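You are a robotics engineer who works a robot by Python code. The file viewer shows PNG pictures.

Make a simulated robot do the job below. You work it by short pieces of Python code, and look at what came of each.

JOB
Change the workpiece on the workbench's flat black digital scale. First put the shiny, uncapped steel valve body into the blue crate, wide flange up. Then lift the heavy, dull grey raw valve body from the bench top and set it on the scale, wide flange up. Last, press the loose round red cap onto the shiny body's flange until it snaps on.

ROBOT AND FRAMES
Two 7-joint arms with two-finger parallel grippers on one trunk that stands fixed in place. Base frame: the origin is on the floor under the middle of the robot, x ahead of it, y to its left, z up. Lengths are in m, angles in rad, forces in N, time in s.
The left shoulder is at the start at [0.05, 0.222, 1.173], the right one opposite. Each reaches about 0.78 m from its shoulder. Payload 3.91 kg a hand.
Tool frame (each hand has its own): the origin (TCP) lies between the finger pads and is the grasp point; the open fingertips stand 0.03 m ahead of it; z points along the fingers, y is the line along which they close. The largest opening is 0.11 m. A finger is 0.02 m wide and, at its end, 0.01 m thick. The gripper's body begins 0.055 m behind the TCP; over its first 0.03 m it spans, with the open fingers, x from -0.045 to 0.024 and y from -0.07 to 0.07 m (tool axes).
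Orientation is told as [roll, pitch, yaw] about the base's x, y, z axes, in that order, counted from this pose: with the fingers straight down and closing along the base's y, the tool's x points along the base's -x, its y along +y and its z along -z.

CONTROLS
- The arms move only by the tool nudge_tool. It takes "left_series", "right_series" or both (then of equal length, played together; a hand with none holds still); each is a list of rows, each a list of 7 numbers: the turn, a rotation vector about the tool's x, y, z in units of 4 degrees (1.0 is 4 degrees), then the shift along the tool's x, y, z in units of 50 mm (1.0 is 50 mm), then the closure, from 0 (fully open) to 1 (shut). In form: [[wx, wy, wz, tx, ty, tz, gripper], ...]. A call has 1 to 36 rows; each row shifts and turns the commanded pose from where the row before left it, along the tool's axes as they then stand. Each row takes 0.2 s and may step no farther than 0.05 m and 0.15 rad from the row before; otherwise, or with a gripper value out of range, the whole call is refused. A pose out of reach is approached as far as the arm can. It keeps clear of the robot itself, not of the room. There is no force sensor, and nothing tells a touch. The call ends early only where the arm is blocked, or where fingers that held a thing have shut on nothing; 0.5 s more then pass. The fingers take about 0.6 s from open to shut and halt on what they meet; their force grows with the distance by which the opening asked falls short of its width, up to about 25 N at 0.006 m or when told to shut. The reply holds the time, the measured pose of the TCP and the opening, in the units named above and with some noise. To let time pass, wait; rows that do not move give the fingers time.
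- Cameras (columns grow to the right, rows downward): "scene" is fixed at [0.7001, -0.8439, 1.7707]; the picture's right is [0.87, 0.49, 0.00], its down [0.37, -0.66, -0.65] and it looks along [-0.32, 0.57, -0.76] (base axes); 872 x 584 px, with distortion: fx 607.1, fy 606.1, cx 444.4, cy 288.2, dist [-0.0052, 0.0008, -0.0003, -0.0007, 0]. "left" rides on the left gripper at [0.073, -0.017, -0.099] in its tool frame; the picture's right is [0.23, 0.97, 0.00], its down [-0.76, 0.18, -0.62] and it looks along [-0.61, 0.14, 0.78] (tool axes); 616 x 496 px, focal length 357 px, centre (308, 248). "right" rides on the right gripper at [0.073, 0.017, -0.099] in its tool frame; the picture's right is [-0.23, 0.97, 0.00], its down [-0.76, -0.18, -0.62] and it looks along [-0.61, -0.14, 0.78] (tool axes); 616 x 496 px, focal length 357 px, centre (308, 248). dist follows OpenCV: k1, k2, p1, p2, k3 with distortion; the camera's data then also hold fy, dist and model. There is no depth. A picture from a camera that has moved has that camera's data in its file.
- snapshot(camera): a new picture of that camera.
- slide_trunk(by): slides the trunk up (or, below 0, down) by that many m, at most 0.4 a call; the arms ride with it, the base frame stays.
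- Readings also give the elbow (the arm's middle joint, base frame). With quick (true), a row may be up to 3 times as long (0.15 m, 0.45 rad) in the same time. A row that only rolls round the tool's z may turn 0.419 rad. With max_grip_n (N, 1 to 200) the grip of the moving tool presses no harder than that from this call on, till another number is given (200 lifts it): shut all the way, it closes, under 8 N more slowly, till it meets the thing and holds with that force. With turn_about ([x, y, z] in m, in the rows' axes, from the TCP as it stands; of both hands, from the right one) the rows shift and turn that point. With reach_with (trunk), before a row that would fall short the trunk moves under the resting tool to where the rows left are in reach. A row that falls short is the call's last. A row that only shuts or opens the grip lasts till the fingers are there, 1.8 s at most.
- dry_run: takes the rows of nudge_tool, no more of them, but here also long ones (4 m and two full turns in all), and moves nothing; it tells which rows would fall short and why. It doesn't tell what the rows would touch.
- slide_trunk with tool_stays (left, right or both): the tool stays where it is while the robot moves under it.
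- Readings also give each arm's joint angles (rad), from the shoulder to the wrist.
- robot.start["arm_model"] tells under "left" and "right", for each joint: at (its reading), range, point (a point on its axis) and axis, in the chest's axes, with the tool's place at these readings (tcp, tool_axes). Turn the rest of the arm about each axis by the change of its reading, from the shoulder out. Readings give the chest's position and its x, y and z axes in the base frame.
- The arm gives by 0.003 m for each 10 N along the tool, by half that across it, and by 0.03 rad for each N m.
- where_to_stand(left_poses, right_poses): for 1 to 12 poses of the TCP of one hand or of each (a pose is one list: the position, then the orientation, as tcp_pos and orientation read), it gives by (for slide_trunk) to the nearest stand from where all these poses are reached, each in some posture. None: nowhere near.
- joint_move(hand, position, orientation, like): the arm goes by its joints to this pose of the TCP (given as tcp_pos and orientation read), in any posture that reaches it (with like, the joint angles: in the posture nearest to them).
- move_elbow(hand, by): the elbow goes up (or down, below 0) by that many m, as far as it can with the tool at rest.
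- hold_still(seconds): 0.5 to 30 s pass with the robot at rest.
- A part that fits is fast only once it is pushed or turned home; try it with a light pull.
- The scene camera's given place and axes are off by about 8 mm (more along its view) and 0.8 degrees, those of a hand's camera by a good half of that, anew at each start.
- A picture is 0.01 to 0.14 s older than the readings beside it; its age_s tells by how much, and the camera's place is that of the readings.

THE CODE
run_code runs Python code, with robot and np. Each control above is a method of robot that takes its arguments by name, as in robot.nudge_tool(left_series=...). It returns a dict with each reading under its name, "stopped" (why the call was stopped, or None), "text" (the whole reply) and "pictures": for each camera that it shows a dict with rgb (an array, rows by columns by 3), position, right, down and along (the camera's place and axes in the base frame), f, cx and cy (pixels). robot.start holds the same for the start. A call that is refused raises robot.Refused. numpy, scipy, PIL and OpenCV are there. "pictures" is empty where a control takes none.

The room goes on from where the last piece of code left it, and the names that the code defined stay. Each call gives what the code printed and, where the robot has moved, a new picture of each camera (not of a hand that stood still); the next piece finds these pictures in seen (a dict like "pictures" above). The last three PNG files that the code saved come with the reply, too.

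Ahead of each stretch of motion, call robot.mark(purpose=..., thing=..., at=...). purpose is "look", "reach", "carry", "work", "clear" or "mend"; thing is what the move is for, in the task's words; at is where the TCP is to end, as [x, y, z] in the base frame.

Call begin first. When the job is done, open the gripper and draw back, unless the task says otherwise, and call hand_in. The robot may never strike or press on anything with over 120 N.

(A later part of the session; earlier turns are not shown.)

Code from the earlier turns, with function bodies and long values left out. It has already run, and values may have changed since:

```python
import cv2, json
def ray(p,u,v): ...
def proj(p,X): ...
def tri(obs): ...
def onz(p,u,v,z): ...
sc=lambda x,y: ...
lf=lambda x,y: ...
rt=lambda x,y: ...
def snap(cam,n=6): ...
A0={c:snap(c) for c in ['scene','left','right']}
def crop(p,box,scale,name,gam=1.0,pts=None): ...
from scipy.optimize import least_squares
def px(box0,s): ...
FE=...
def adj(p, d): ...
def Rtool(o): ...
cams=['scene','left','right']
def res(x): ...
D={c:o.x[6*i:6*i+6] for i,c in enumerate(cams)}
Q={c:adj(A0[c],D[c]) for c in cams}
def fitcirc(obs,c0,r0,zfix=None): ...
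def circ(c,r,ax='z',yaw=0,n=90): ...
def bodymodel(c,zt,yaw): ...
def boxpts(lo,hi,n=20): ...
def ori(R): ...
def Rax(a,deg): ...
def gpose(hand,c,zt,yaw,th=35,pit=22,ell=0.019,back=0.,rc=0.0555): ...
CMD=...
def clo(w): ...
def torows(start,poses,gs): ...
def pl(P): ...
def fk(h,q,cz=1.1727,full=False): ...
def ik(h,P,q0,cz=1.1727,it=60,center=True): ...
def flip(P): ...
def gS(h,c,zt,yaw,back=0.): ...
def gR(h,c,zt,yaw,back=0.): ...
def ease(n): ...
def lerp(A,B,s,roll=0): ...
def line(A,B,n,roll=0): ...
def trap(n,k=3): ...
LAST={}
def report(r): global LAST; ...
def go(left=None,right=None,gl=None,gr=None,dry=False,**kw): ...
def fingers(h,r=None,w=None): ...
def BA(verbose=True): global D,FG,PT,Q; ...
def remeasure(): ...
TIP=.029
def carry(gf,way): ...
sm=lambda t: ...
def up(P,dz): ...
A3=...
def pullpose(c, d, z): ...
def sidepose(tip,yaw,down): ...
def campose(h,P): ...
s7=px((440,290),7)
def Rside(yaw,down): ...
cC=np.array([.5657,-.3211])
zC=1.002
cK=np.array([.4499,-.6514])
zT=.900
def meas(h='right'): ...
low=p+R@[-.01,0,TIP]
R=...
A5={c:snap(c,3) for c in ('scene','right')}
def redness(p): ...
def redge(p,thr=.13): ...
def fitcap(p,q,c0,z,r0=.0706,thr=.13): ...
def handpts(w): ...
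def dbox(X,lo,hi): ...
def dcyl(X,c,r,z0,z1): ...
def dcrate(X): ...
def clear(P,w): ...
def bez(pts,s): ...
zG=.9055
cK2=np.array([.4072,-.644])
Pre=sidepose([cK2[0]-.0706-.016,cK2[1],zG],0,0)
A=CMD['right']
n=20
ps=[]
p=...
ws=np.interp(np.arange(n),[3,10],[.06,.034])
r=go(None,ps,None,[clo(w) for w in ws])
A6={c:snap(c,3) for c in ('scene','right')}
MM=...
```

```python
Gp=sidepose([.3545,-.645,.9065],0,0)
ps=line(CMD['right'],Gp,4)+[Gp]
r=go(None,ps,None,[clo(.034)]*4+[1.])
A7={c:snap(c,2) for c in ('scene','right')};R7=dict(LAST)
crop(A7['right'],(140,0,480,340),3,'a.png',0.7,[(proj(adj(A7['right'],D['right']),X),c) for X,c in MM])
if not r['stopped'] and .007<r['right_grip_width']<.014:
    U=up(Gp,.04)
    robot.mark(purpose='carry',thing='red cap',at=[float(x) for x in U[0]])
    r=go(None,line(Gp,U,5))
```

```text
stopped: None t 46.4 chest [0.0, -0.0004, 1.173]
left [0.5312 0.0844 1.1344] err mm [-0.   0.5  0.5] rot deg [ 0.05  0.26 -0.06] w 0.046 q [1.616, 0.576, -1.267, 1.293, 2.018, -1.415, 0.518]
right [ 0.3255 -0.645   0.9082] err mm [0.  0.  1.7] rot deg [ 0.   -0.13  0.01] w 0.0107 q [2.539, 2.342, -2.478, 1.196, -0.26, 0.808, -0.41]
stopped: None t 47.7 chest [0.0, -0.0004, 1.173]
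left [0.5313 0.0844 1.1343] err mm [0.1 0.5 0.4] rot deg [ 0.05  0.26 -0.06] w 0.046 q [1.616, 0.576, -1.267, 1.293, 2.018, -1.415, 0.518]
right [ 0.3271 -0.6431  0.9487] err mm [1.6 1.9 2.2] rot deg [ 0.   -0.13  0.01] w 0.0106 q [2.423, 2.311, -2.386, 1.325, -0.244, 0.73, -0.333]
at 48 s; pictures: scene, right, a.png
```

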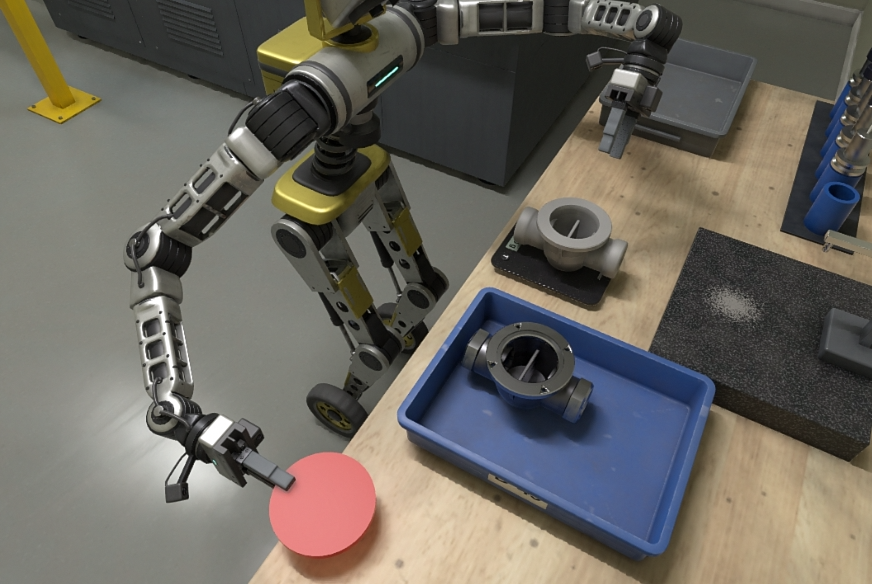

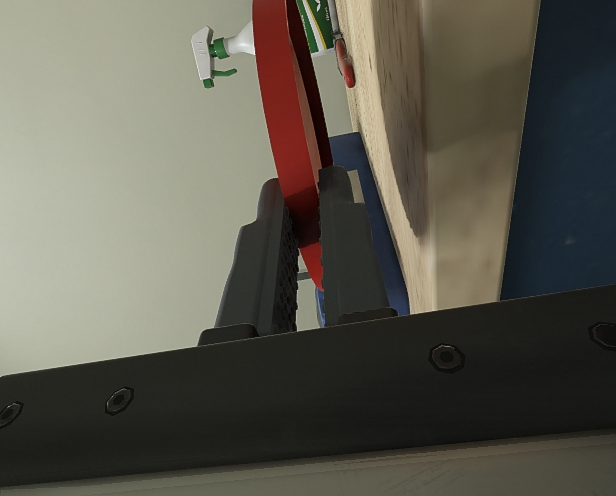

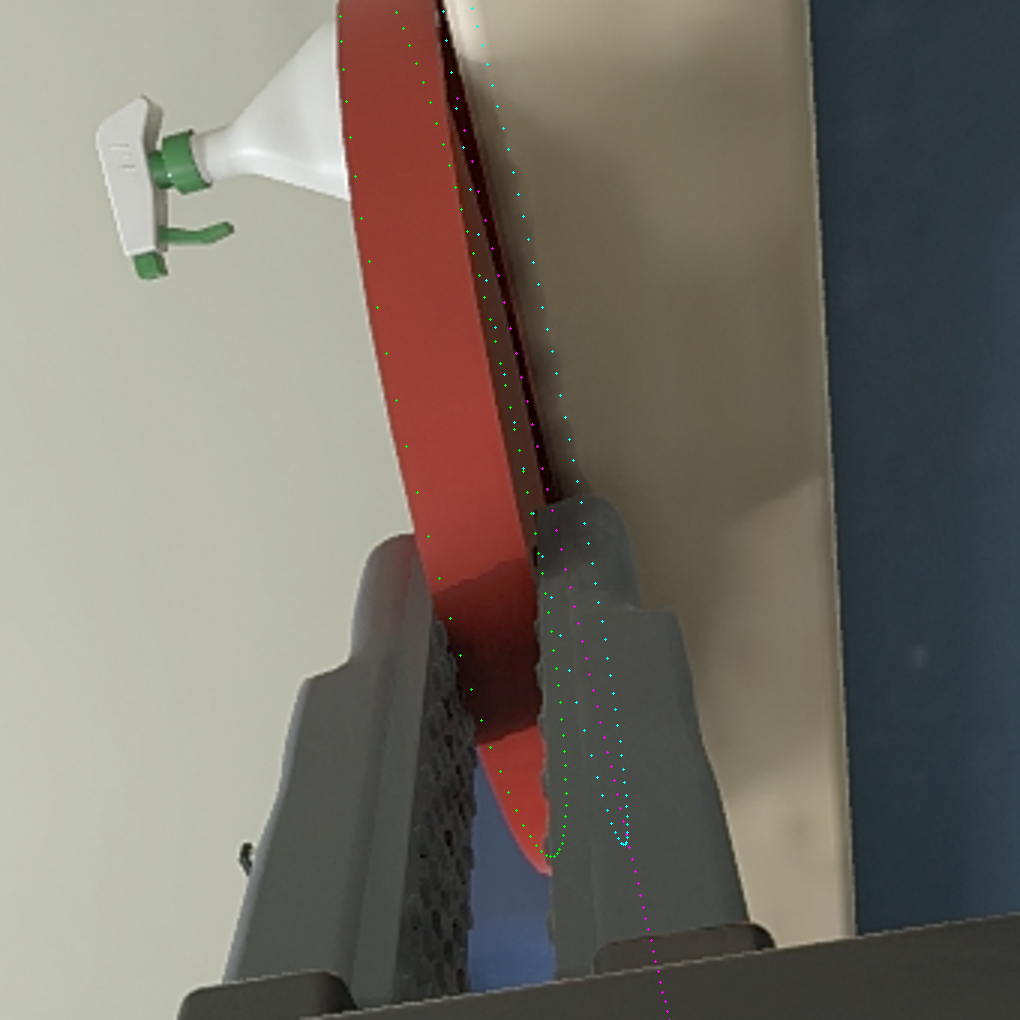

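```python
A8={c:snap(c,3) for c in ('scene','right')};R8=dict(LAST)
def capmodel(C,nrm,r=.071,H=.012,n=120):
    a=np.cross(nrm,[0,1.,0]);a/=np.linalg.norm(a);b=np.cross(nrm,a);t=np.linspace(0,2*np.pi,n,endpoint=False)
    ring=r*(np.outer(np.cos(t),a)+np.outer(np.sin(t),b))
    return ring+C+nrm*H/2,ring+C-nrm*H/2
from scipy.spatial import ConvexHull
def sdist(q,X,E):
    hq=ConvexHull(proj(q,X)).equations;return (E@hq[:,:2].T+hq[:,2]).max(1)
def nvec(a,b): v=np.array([a,b,1.]);return v/np.linalg.norm(v)
def fitcap3(views,x0,prior=(.01,.01,.01,.2,.2,.0005,.0005),tols=(5,3,2,1.5)):
    x=np.array(x0,float);Es=[redge(p,thr)[::4] for p,q,thr in views]
    Es=[E[(E[:,0]>1)&(E[:,1]>1)&(E[:,1]<p['rgb'].shape[0]-2)] for E,(p,q,t) in zip(Es,views)]
    mod=lambda x:np.vstack(capmodel(x[:3],nvec(x[3],x[4]),x[5],x[6]))
    for tol in tols:
        ks=[np.abs(sdist(q,mod(x),E))<tol*(1 if 'dist' in q else 1.5) for (p,q,t),E in zip(views,Es)]
        f=lambda x:np.r_[np.concatenate([sdist(q,mod(x),E[k])/4 for (p,q,t),E,k in zip(views,Es,ks)]),(x-x0)/np.array(prior)]
        x=least_squares(f,x,x_scale=prior,diff_step=None).x
    return x,[(int(k.sum()),len(k)) for k in ks]
p,R=meas();C=p+R@[0,0,.081]
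x,k=fitcap3([(A8['scene'],Q['scene'],.17),(A8['right'],adj(A8['right'],D['right']),.17)],np.r_[C,0,0,.071,.012],prior=(.01,.01,.01,.2,.2,.001,.001))
print(x,k,'in tool',R.T@(x[:3]-p),R.T@nvec(*x[3:5]))
def capov(x): 
    a,b=capmodel(x[:3],nvec(*x[3:5]),x[5],x[6]);return [(a,(0,255,0)),(b,(0,255,255)),(capmodel(x[:3],nvec(*x[3:5]),x[5]-.003,x[6])[1],(255,255,0))]
crop(A8['right'],(230,0,370,310),5,'a.png',0.5,[(proj(adj(A8['right'],D['right']),X),c) for X,c in capov(x)])
CT=R.T@(x[:3]-p)
def cappose(s,z,al,yw=0,lat=0):
    R=Rside(yw,al);return np.array([*cC,zC+z])+Rax('z',yw)@[s,lat,0]-R@CT,R
for yw in(0,12):
    Hv=cappose(.004,.034,10,yw);A=CMD['right'];n=18
    ps=[(bez([A[0],A[0]+[0,.0,.13],Hv[0]+[-.06,-.12,.035],Hv[0]],s),lerp(A,Hv,sm(s))[1]) for s in trap(n,4)]
    q=np.array(LAST['right_joint angles'])
    for P in ps:
        Xc=np.vstack(capmodel(P[0]+P[1]@CT,-P[1][:,1]));q,e,mg=ik('right',P,q,it=14)
        if yw==0:print(P[0],clear(P,.011)[[0,2,3]],round(dcrate(Xc),3),round(dcyl(Xc,cC,.067,.99,1.002),3),np.round(q,2))
    go(None,ps+[cappose(.004,.012,10,yw),cappose(-.04,.016,10,yw)],dry=True)
```

```text
[ 0.4086 -0.6428  0.9467  0.0192 -0.0067  0.0698  0.0111] [(189, 359), (425, 720)] in tool [-0.0003  0.0022  0.0815] [ 0.0067 -0.9997  0.0214]
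[ 0.3256 -0.6449  0.952 ] [0.037  0.1483 0.3115] 0.069 0.225 [ 2.37  2.29 -2.39  1.34 -0.17  0.72 -0.37]
[ 0.3261 -0.6439  0.9626] [0.0471 0.1472 0.3098] 0.068 0.222 [ 2.3   2.26 -2.37  1.37 -0.09  0.69 -0.4 ]
[ 0.3277 -0.6407  0.9773] [0.0613 0.1436 0.3059] 0.065 0.218 [ 2.21  2.23 -2.33  1.42  0.01  0.66 -0.44]
[ 0.3315 -0.6334  0.9951] [0.0785 0.1355 0.2978] 0.058 0.209 [ 2.09  2.19 -2.27  1.5   0.11  0.6  -0.48]
[ 0.3384 -0.6198  1.0144] [0.0956 0.122  0.2828] 0.051 0.194 [ 1.97  2.17 -2.2   1.6   0.22  0.53 -0.53]
[ 0.3476 -0.6018  1.0304] [0.108  0.1066 0.2632] 0.049 0.175 [ 1.87  2.16 -2.12  1.7   0.32  0.45 -0.58]
[ 0.3586 -0.5802  1.0435] [0.1122 0.0904 0.2403] 0.053 0.152 [ 1.8   2.15 -2.06  1.8   0.4   0.35 -0.64]
[ 0.3713 -0.5554  1.0537] [0.1157 0.076  0.2144] 0.059 0.127 [ 1.78  2.14 -2.02  1.9   0.47  0.24 -0.69]
[ 0.3852 -0.5282  1.0613] [0.1184 0.0681 0.1864] 0.063 0.101 [ 1.82  2.12 -2.03  1.99  0.52  0.11 -0.75]
[ 0.3999 -0.4992  1.0663] [0.1204 0.0697 0.1568] 0.065 0.074 [ 1.93  2.11 -2.08  2.08  0.52 -0.03 -0.77]
[ 0.4153 -0.4689  1.0689] [0.1217 0.0709 0.1265] 0.065 0.051 [ 2.06  2.08 -2.17  2.15  0.41 -0.18 -0.69]
[ 0.431  -0.438   1.0694] [0.1226 0.0704 0.0966] 0.065 0.041 [ 2.13  2.01 -2.26  2.21  0.19 -0.31 -0.46]
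[ 0.4466 -0.4072  1.0678] [0.1219 0.0637 0.069 ] 0.068 0.035 [ 2.05  1.87 -2.26  2.25 -0.08 -0.44 -0.12]
[ 0.4618 -0.3771  1.0643] [0.1191 0.0519 0.0469] 0.076 0.029 [ 1.81  1.7  -2.1   2.27 -0.22 -0.59  0.12]
[ 0.4735 -0.3539  1.0602] [0.1154 0.0429 0.037 ] 0.082 0.024 [ 1.62  1.59 -1.94  2.28 -0.24 -0.7   0.18]
[ 0.4819 -0.3373  1.0565] [0.1119 0.0365 0.0331] 0.074 0.02 [ 1.5   1.52 -1.84  2.27 -0.23 -0.76  0.18]
[ 0.4872 -0.3266  1.0538] [0.1092 0.0326 0.0303] 0.065 0.018 [ 1.42  1.48 -1.76  2.27 -0.23 -0.81  0.18]
[ 0.4898 -0.3214  1.0523] [0.1077 0.0308 0.0288] 0.061 0.017 [ 1.37  1.46 -1.7   2.26 -0.22 -0.82  0.17]
right_series 20 max rot 0.018572745684487777 max step 0.04418144406874909
every row is in reach
right_series 20 max rot 0.02898978973153731 max step 0.04418144406874905
every row is in reach
at 48 s; pictures: scene, a.png
```

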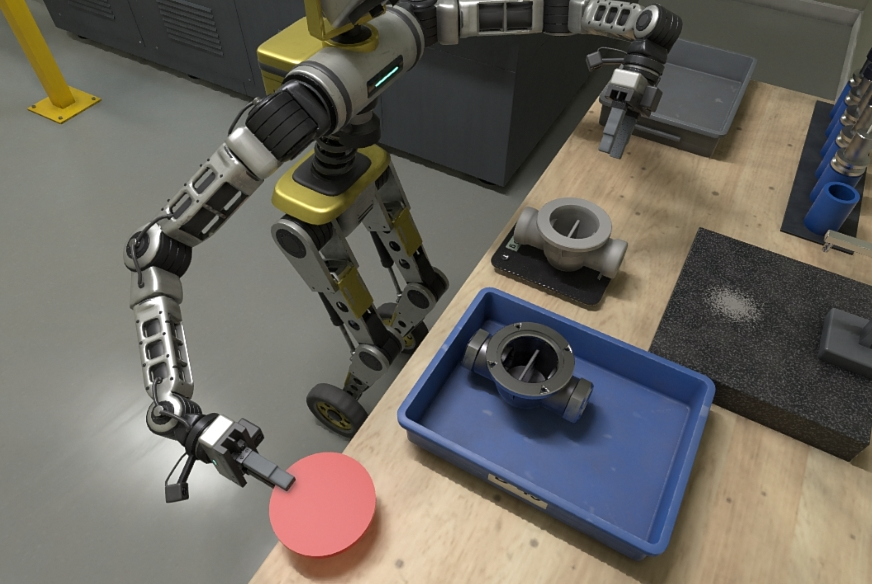

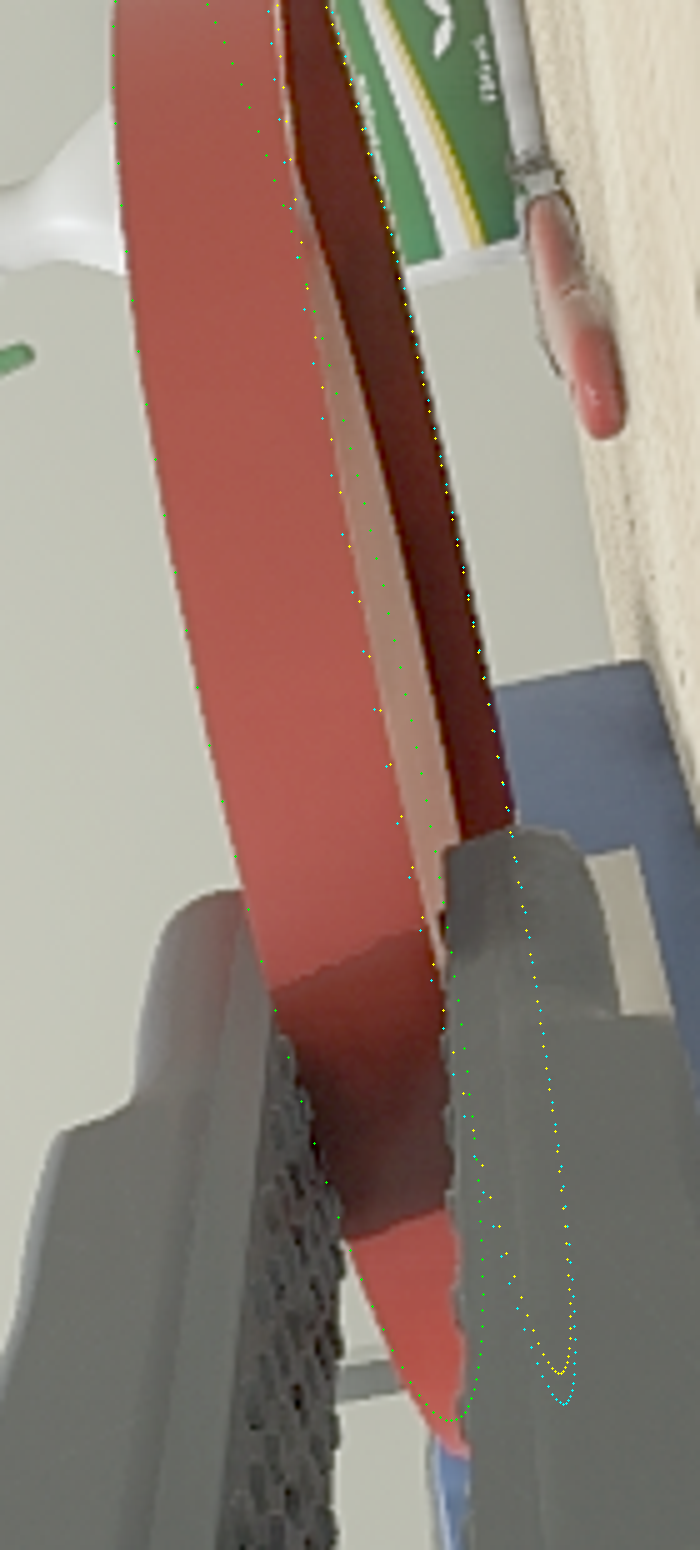

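```python
CT=np.array([-.001,.0022,.0815])
Hv=cappose(.003,.029,9,0);A=CMD['right'];n=18
ps=[(bez([A[0],A[0]+[0,.0,.13],Hv[0]+[-.06,-.12,.04],Hv[0]],s),lerp(A,Hv,sm(s))[1]) for s in trap(n,4)]
robot.mark(purpose='carry',thing='red cap',at=[float(x) for x in cappose(.003,.012,9)[0]])
r=go(None,ps)
def look3(extra=[]):
    A={c:snap(c,3) for c in cams};q={c:adj(A[c],D[c]) for c in cams}
    MM=[(circ(np.array([*cC,zC]),.067),(255,255,0)),(circ(np.array([*cC,zC-.01]),.067),(255,0,255))]+extra
    crop(A['right'],(200,0,440,340),4,'a.png',0.6,[(proj(q['right'],X),c) for X,c in MM])
    crop(A['left'],(40,0,200,160),8,'b.png',0.7,[(proj(q['left'],X),c) for X,c in MM])
    crop(A['scene'],(450,290,610,430),8,'c.png',0.7,[(proj(q['scene'],X),c) for X,c in MM])
    return A,q
def capnow():
    p,R=meas();nn=R@[.0067,-.9997,.0214];return np.r_[p+R@CT,nn[:2]/nn[2],.0708,.0115]
A9,q9=look3(capov(capnow())[:2]);print(capnow())
```

```text
stopped: None t 51.7 chest [0.0001, -0.0004, 1.1733]
left [0.5313 0.0844 1.1343] err mm [0.1 0.5 0.4] rot deg [0.05 0.26 0.  ] w 0.046 q [1.614, 0.578, -1.267, 1.295, 2.018, -1.415, 0.518]
right [ 0.4896 -0.3212  1.0464] err mm [1.1 0.9 0.5] rot deg [ 0.06 -0.36  0.13] w 0.0106 q [1.798, 1.421, -2.208, 2.253, -0.337, -0.853, 0.319]
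[ 0.5698 -0.32    1.032   0.1739 -0.0074  0.0708  0.0115]
at 52 s; pictures: scene, right, a.png, b.png, c.png
```

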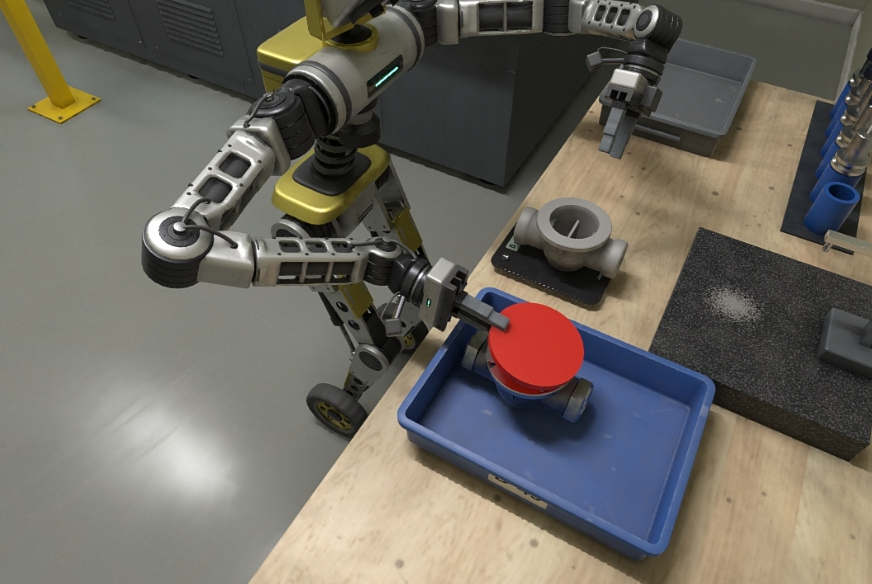

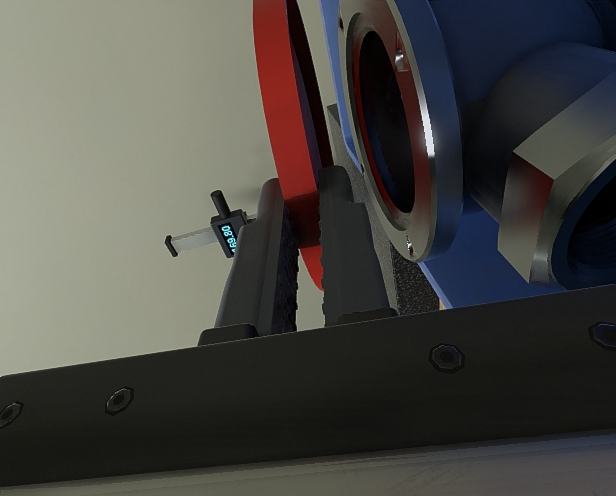

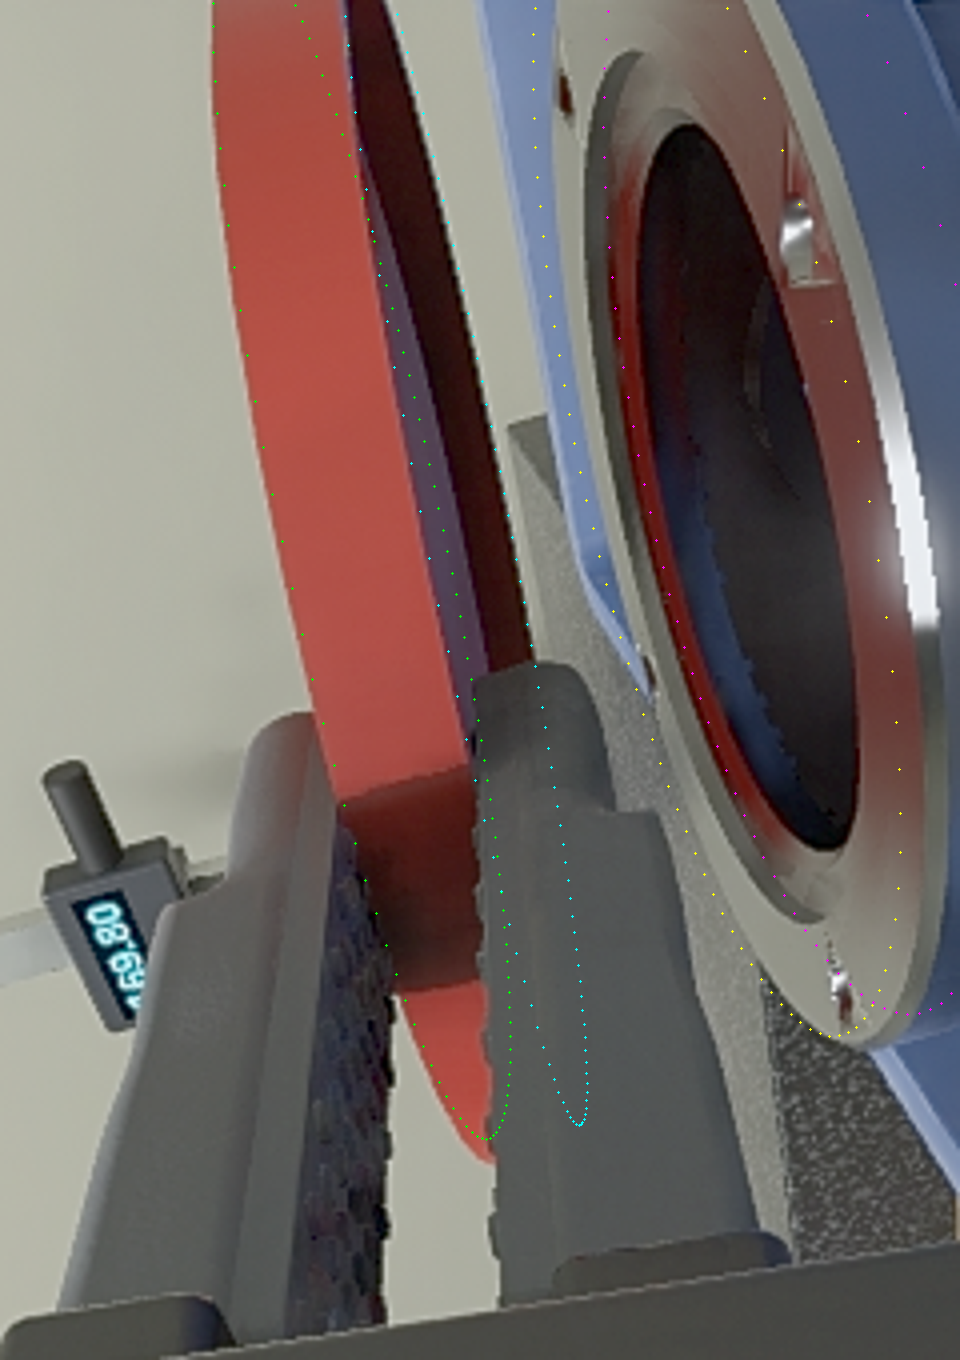

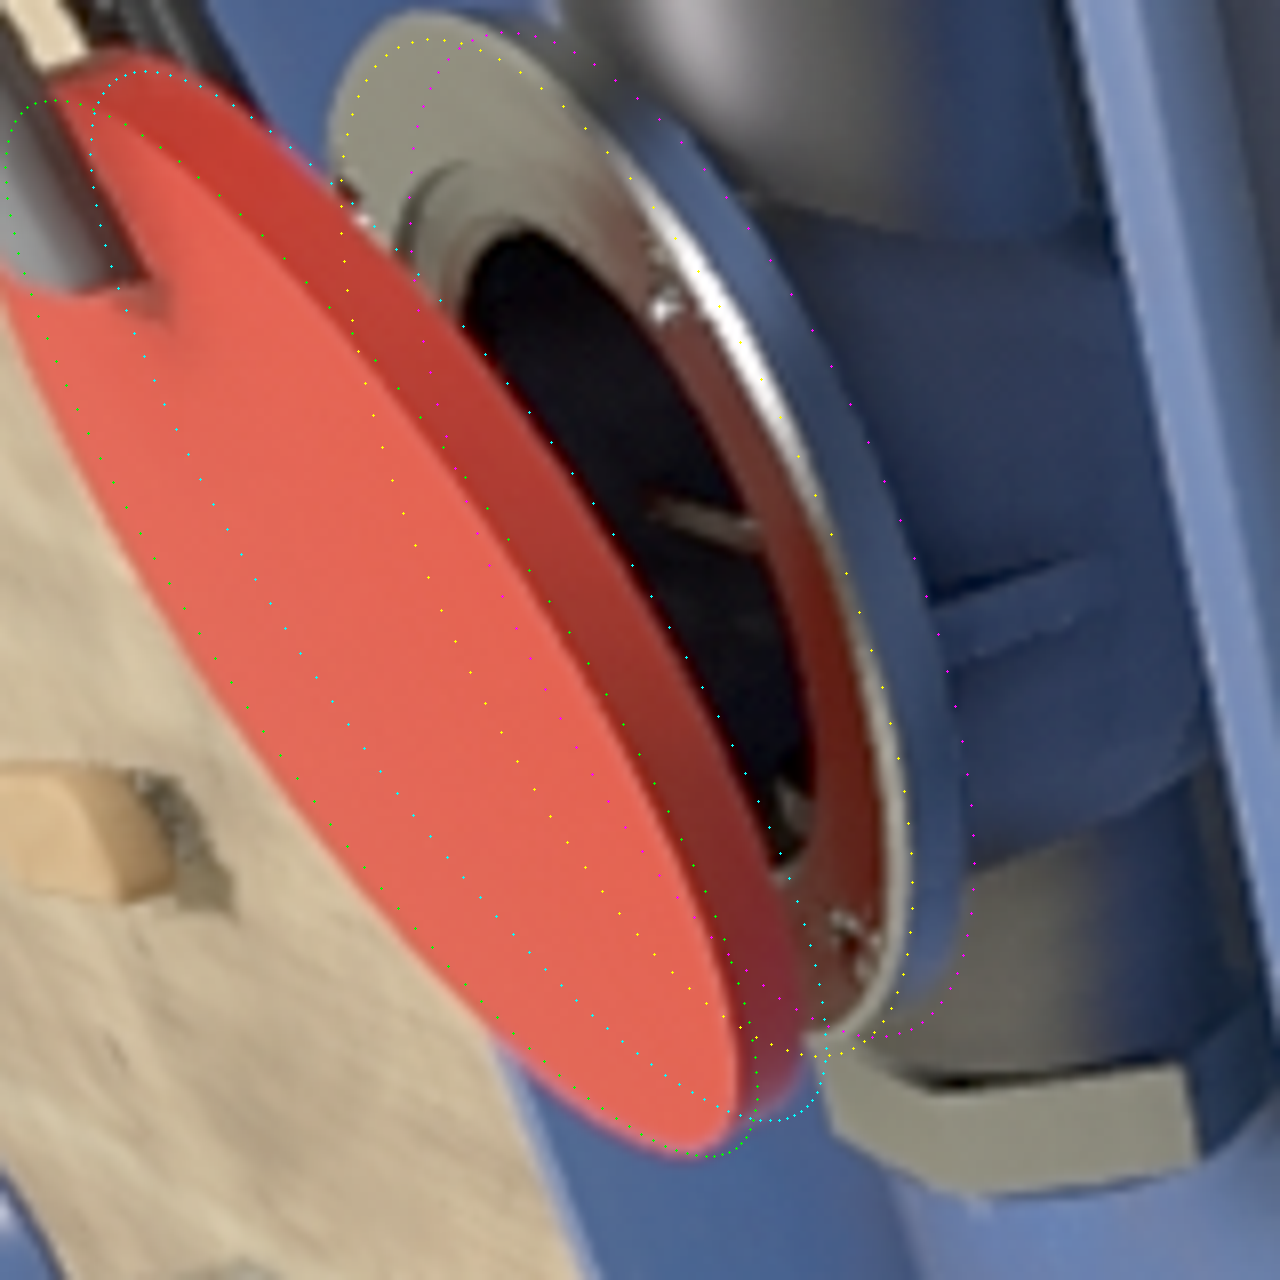

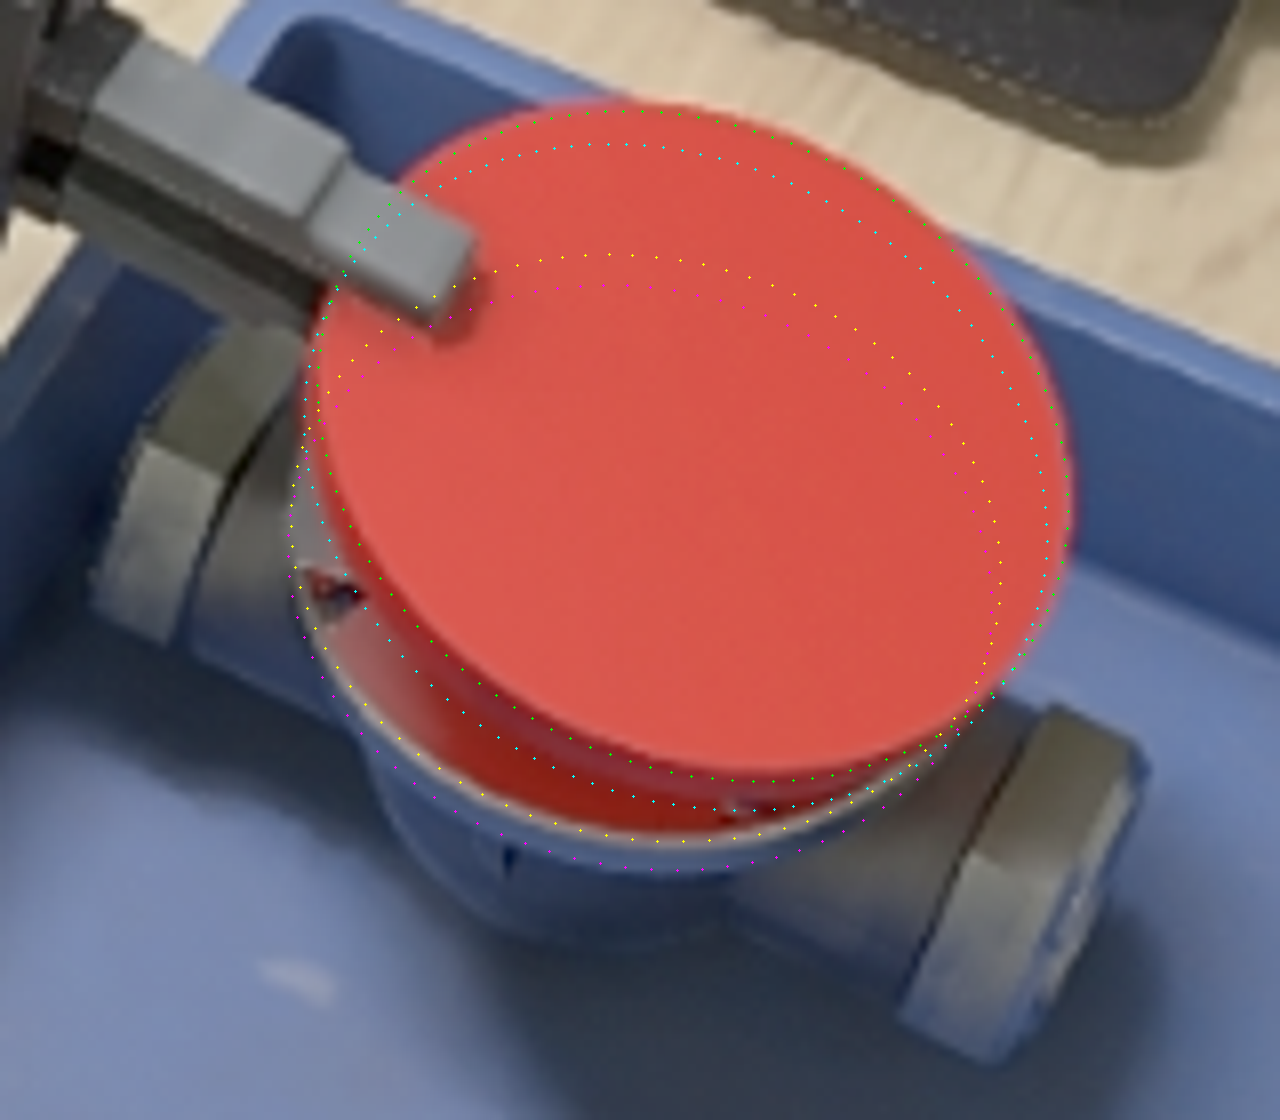

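```python
r4b=px((200,0),4);l8=px((40,0),8);s8=px((450,290),8)
Hh={k:np.array([*cC,zC])+Rax('z',-1.7)@[sx*.042,sy*.042,0] for k,sx,sy in(('g--',-1,-1),('g-+',-1,1),('g+-',1,-1),('g++',1,1))}
FL=np.vstack([circ(np.array([*cC,zC]),.0655),circ(np.array([*cC,zC-.0015]),.067),circ(np.array([*cC,zC-.0095]),.067)])
def align(q,holes,outline):
    def f(d):
        qq=adj(q,d);return np.r_[np.concatenate([proj(qq,Hh[k])[0]-uv for k,uv in holes.items()])/1.2,sdist(qq,FL,np.array(outline))/.5,d[:3]/.003,d[3:]/.003]
    o=least_squares(f,np.zeros(6),x_scale=.001);print(np.round(o.x,4),np.round(np.abs(o.fun).max(),2));return o.x
dR=align(q9['right'],{'g--':r4b(797,232),'g+-':r4b(565,97),'g++':r4b(648,675),'g-+':r4b(842,990)},[r4b(*a) for a in[(555,30),(553,170),(562,330),(592,520),(660,740),(735,930),(790,1015),(860,1047)]]+[(462,140),(463,180),(456,232),(447,50)])
dL=align(q9['left'],{'g--':l8(350,200),'g-+':l8(668,298),'g++':l8(852,938)},[l8(*a) for a in[(329,130),(352,50),(420,10),(500,12),(830,1043),(900,1020),(962,860),(945,640),(890,500)]])
dS=align(q9['scene'],{k:FE[k]['scene'] for k in Hh},[s7(*a) for a in[(610,222),(780,270),(900,380),(944,500),(328,440),(380,310),(480,243),(650,765),(500,722)]])
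qa={'right':adj(q9['right'],dR),'left':adj(q9['left'],dL),'scene':adj(q9['scene'],dS)}
x0=capnow();x0[2]+=.002
x,k=fitcap3([(A9[c],qa[c],.2) for c in cams],x0,prior=(.01,.01,.01,.2,.2,.001,.001),tols=(6,5,3,2))
print(x,k,'rel',x[:3]-[*cC,zC],'vs kin',x[:3]-capnow()[:3])
def show(A,q,extra=[]):
    MM=[(circ(np.array([*cC,zC-.0015]),.067),(255,255,0)),(circ(np.array([*cC,zC-.0095]),.067),(255,0,255))]+extra
    crop(A['right'],(200,0,480,340),4,'a.png',0.6,[(proj(q['right'],X),c) for X,c in MM])
    crop(A['left'],(40,0,200,160),7,'b.png',0.7,[(proj(q['left'],X),c) for X,c in MM])
    crop(A['scene'],(450,290,610,430),7,'c.png',0.7,[(proj(q['scene'],X),c) for X,c in MM])
show(A9,qa,capov(x)[:2]);x9=x
```

```text
[ 0.0021  0.0153 -0.0018 -0.0042 -0.002   0.0053] 5.11
[-0.0025  0.0025  0.0028 -0.0029 -0.0009  0.0048] 3.01
[-0.0007  0.0003 -0.0006 -0.     -0.0003  0.001 ] 1.73
[ 0.5695 -0.3178  1.0338  0.1731  0.0137  0.0706  0.0112] [(188, 301), (295, 561), (446, 1831)] rel [0.0038 0.0033 0.0318] vs kin [-0.0003  0.0022  0.0018]
at 52 s; pictures: a.png, b.png, c.png
```

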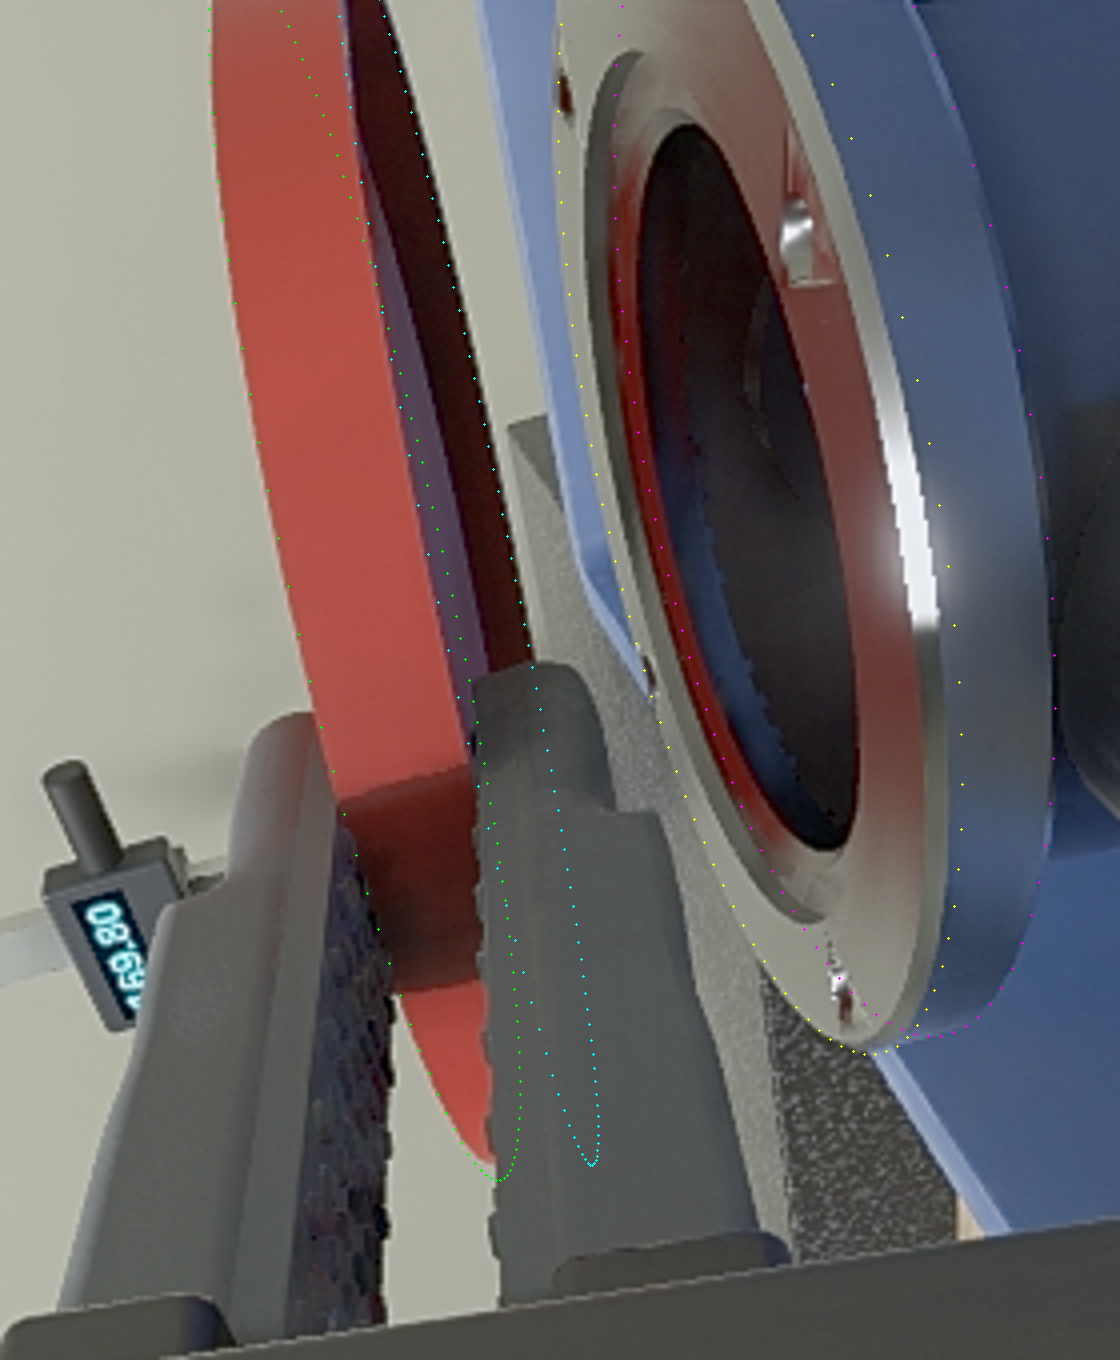

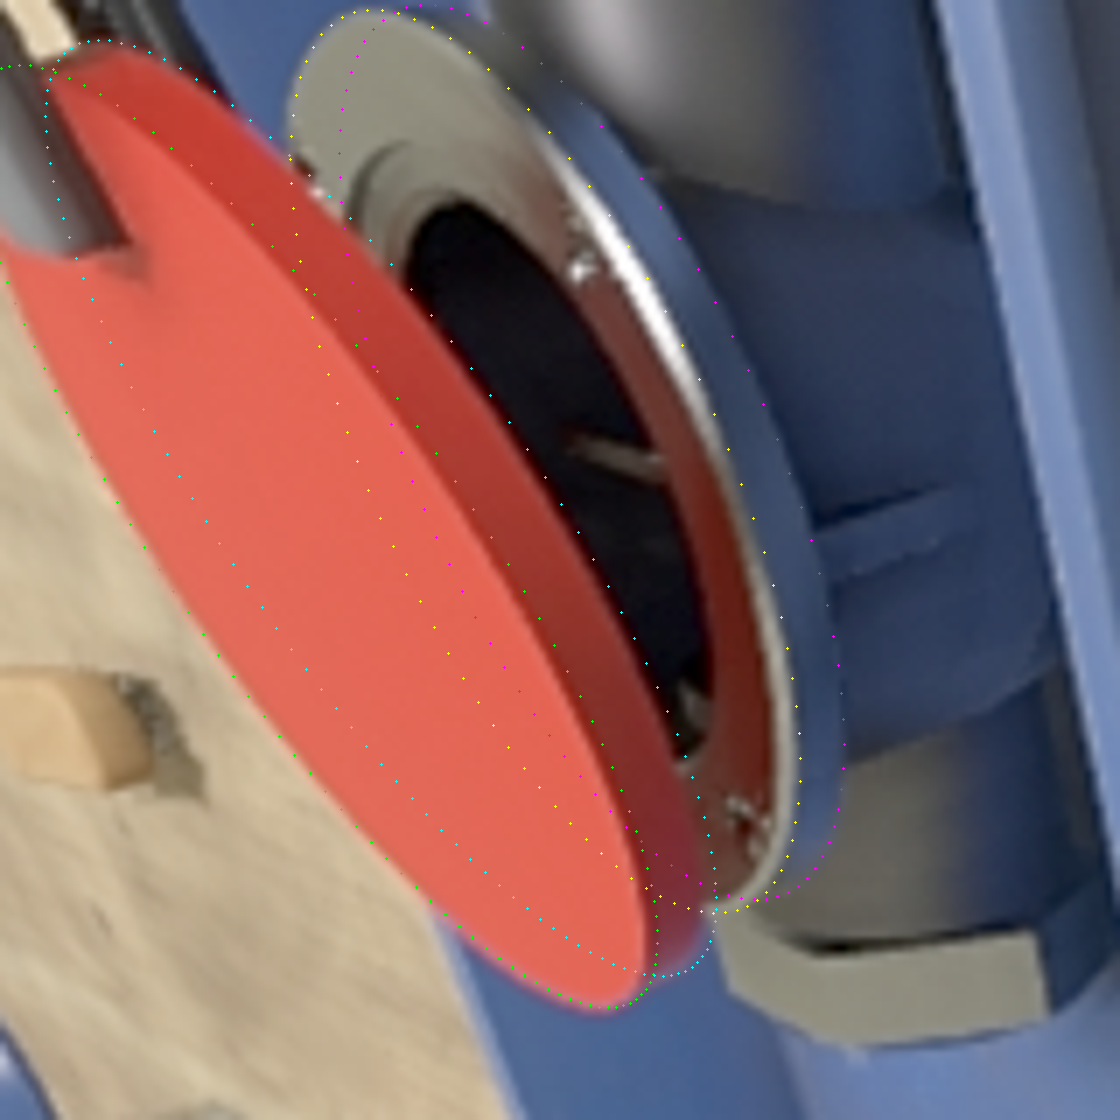

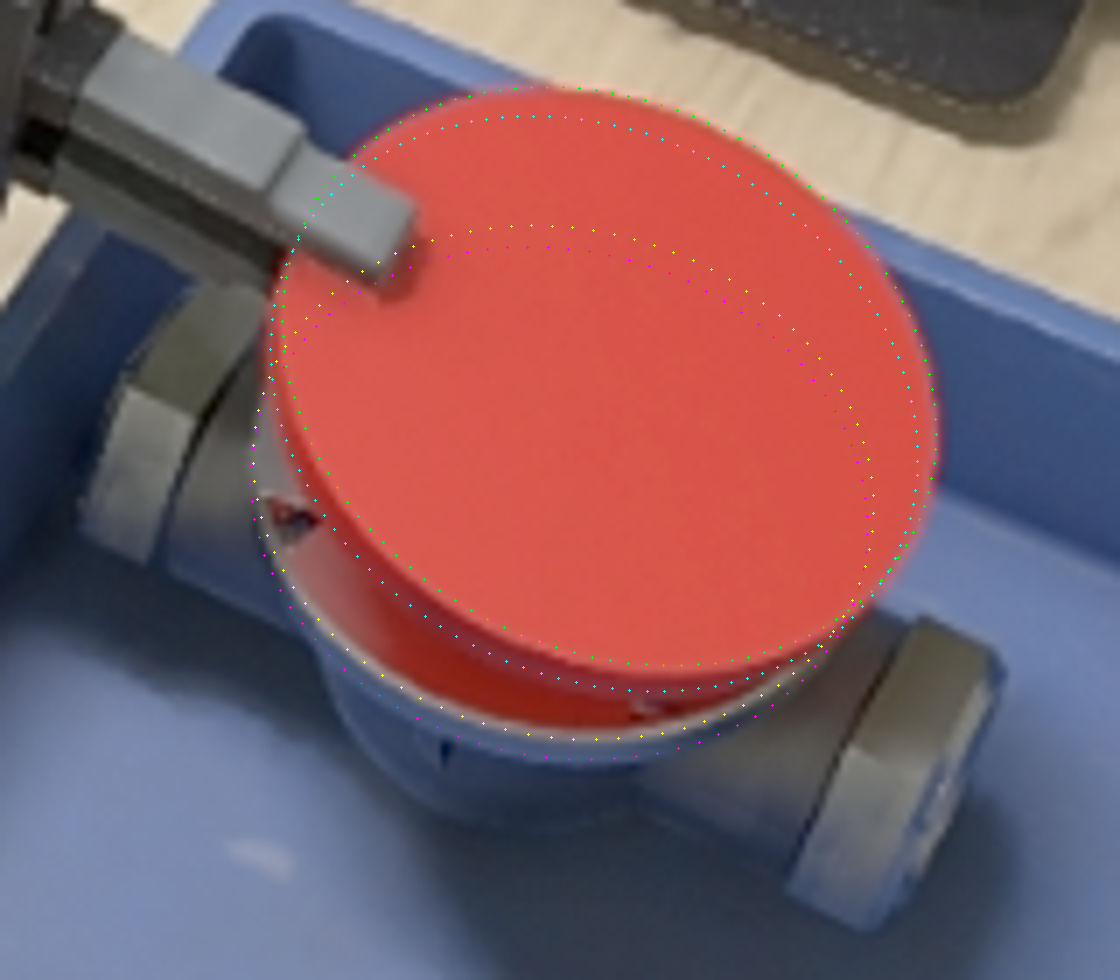

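```python
from scipy.ndimage import map_coordinates,gaussian_filter
l7=px((40,0),7);s7b=px((450,290),7)
OBS=[('right',A9['right'],'ct',[r4b(*a) for a in[(213,60),(222,200),(245,370),(280,560),(310,690),(405,1010),(440,1090),(475,1150)]]),
('right',A9['right'],'cb',[r4b(*a) for a in[(358,190),(385,340),(425,550),(455,700),(392,20),(430,190),(470,360),(505,520),(530,640)]]),
('right',A9['right'],'fc',[r4b(*a) for a in[(785,15),(845,170),(895,370),(937,600),(947,780),(935,930),(905,1025)]]),
('right',A9['right'],'ft',[r4b(*a) for a in[(752,15),(820,180),(872,380),(910,600),(922,800),(553,170),(562,330),(592,520),(660,740),(735,930)]]),
('right',A9['right'],'fb',[r4b(*a) for a in[(920,15),(975,170),(1020,370),(1050,580),(1053,750),(1040,880),(1000,1000)]]),
('left',A9['left'],'ct',[l7(*a) for a in[(130,125),(250,232),(400,420),(540,640),(620,820),(645,940),(600,1010),(500,985),(400,895),(270,730),(130,510),(30,310)]]),
('left',A9['left'],'cb',[l7(*a) for a in[(130,45),(230,105),(350,225),(480,400),(600,600),(660,730)]]),
('left',A9['left'],'ft',[l7(*a) for a in[(287,115),(720,490),(765,660),(778,790)]]),
('left',A9['left'],'fc',[l7(*a) for a in[(330,22),(370,9),(470,52),(600,198),(700,395),(792,720),(780,860),(735,910)]]),
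('left',A9['left'],'fb',[l7(*a) for a in[(700,270),(790,480),(835,660),(840,800)]]),
('scene',A9['scene'],'ct',[s7b(*a) for a in[(400,120),(550,87),(700,120),(850,230),(935,400),(910,540),(780,655),(650,675),(480,625),(340,500)]]),
('scene',A3['scene'],'ft',[s7(*a) for a in[(610,222),(780,270),(860,330),(380,310),(480,243)]]),
('scene',A3['scene'],'fc',[s7(*a) for a in[(944,500),(915,620),(800,716),(650,744),(500,700),(400,618),(328,440)]])]
def curves(x):
    C=np.array([*cC,zC]);Rf,ch,T=x[7:10];a,b=capmodel(x[:3],nvec(*x[3:5]),x[5],x[6],360)
    return dict(ct=a,cb=b,ft=circ(C,Rf-ch,n=360),fc=circ(C-[0,0,ch],Rf,n=360),fb=circ(C-[0,0,T],Rf,n=360))
def cdist(U,E):
    i=np.argmin(((E[:,None]-U[None])**2).sum(2),1);t=U[(i+1)%len(U)]-U[i-1];t/=np.linalg.norm(t,axis=1)[:,None];nn=np.c_[-t[:,1],t[:,0]]
    return ((E-U[i])*nn).sum(1),nn
def refine(p,E,nn):
    a=gaussian_filter(p['rgb'].astype(float),(.6,.6,0));ts=np.linspace(-1.3,1.3,27);out=[]
    for e,n_ in zip(E,nn):
        tt=np.array([-n_[1],n_[0]]);g=0
        for k in(-1,0,1):
            sm_=lambda o:np.array([map_coordinates(a[...,c],((e+k*tt)[None]+(ts+o)[:,None]*n_)[:,::-1].T,order=3,mode='nearest') for c in range(3)])
            g=g+np.linalg.norm(sm_(.5)-sm_(-.5),axis=0)
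        out.append(e+n_*ts[np.argmax(g)])
    return np.array(out)
xx=np.r_[x9,.0665,.0013,.0105];cv=curves(xx)
OB=[(c,k,refine(p,np.array(E),cdist(proj(qa[c],cv[k]),np.array(E))[1])) for c,p,k,E in OBS]
def f(v):
    x=v[:10];cv=curves(x);dd=dict(zip(cams,v[10:].reshape(3,6)));qq={c:adj(q9[c],dd[c]) for c in cams}
    return np.r_[np.concatenate([cdist(proj(qq[c],cv[k]),E)[0]/.35 for c,k,E in OB]),v[10:]/.003]
o=least_squares(f,np.r_[xx,np.zeros(18)],x_scale=.001,loss='soft_l1')
sd=np.sqrt(np.diag(np.linalg.inv(o.jac.T@o.jac)))
print(o.cost,len(o.fun),o.x[:10],sd[:10],o.x[10:].reshape(3,6),sep='\n');print('rel',o.x[:3]-[*cC,zC],'vs kin',o.x[:3]-capnow()[:3])
x9=o.x[:7];FLG=o.x[7:10];DD=dict(zip(cams,o.x[10:].reshape(3,6)));OFF=x9[:3]-capnow()[:3]
qa={c:adj(q9[c],DD[c]) for c in cams}
def show(A,q,x):
    cv=curves(np.r_[x,FLG]);MM=[(cv[k][::3],c) for k,c in(('ct',(0,255,0)),('cb',(0,255,255)),('fc',(255,255,0)),('fb',(255,0,255)))]
    crop(A['right'],(200,0,480,340),3.5,'a.png',0.6,[(proj(q['right'],X),c) for X,c in MM])
    crop(A['left'],(40,0,200,160),7,'b.png',0.7,[(proj(q['left'],X),c) for X,c in MM])
    crop(A['scene'],(450,290,610,430),7,'c.png',0.7,[(proj(q['scene'],X),c) for X,c in MM])
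show(A9,qa,x9)
```

```text
31.443222470876325
115
[ 0.5701 -0.3187  1.0338  0.1726  0.0031  0.0712  0.0115  0.0677  0.0016
  0.0108]
[0.0003 0.0003 0.0002 0.0018 0.002  0.0003 0.0001 0.0002 0.0001 0.0001]
[[-0.0008  0.     -0.      0.0003 -0.0007 -0.0003]
 [ 0.0011  0.0033 -0.0006  0.0005  0.0018  0.0011]
 [ 0.0007  0.0018 -0.0016 -0.0021 -0.0014  0.0016]]
rel [0.0044 0.0024 0.0318] vs kin [0.0003 0.0013 0.0018]
at 52 s; pictures: a.png, b.png, c.png
```

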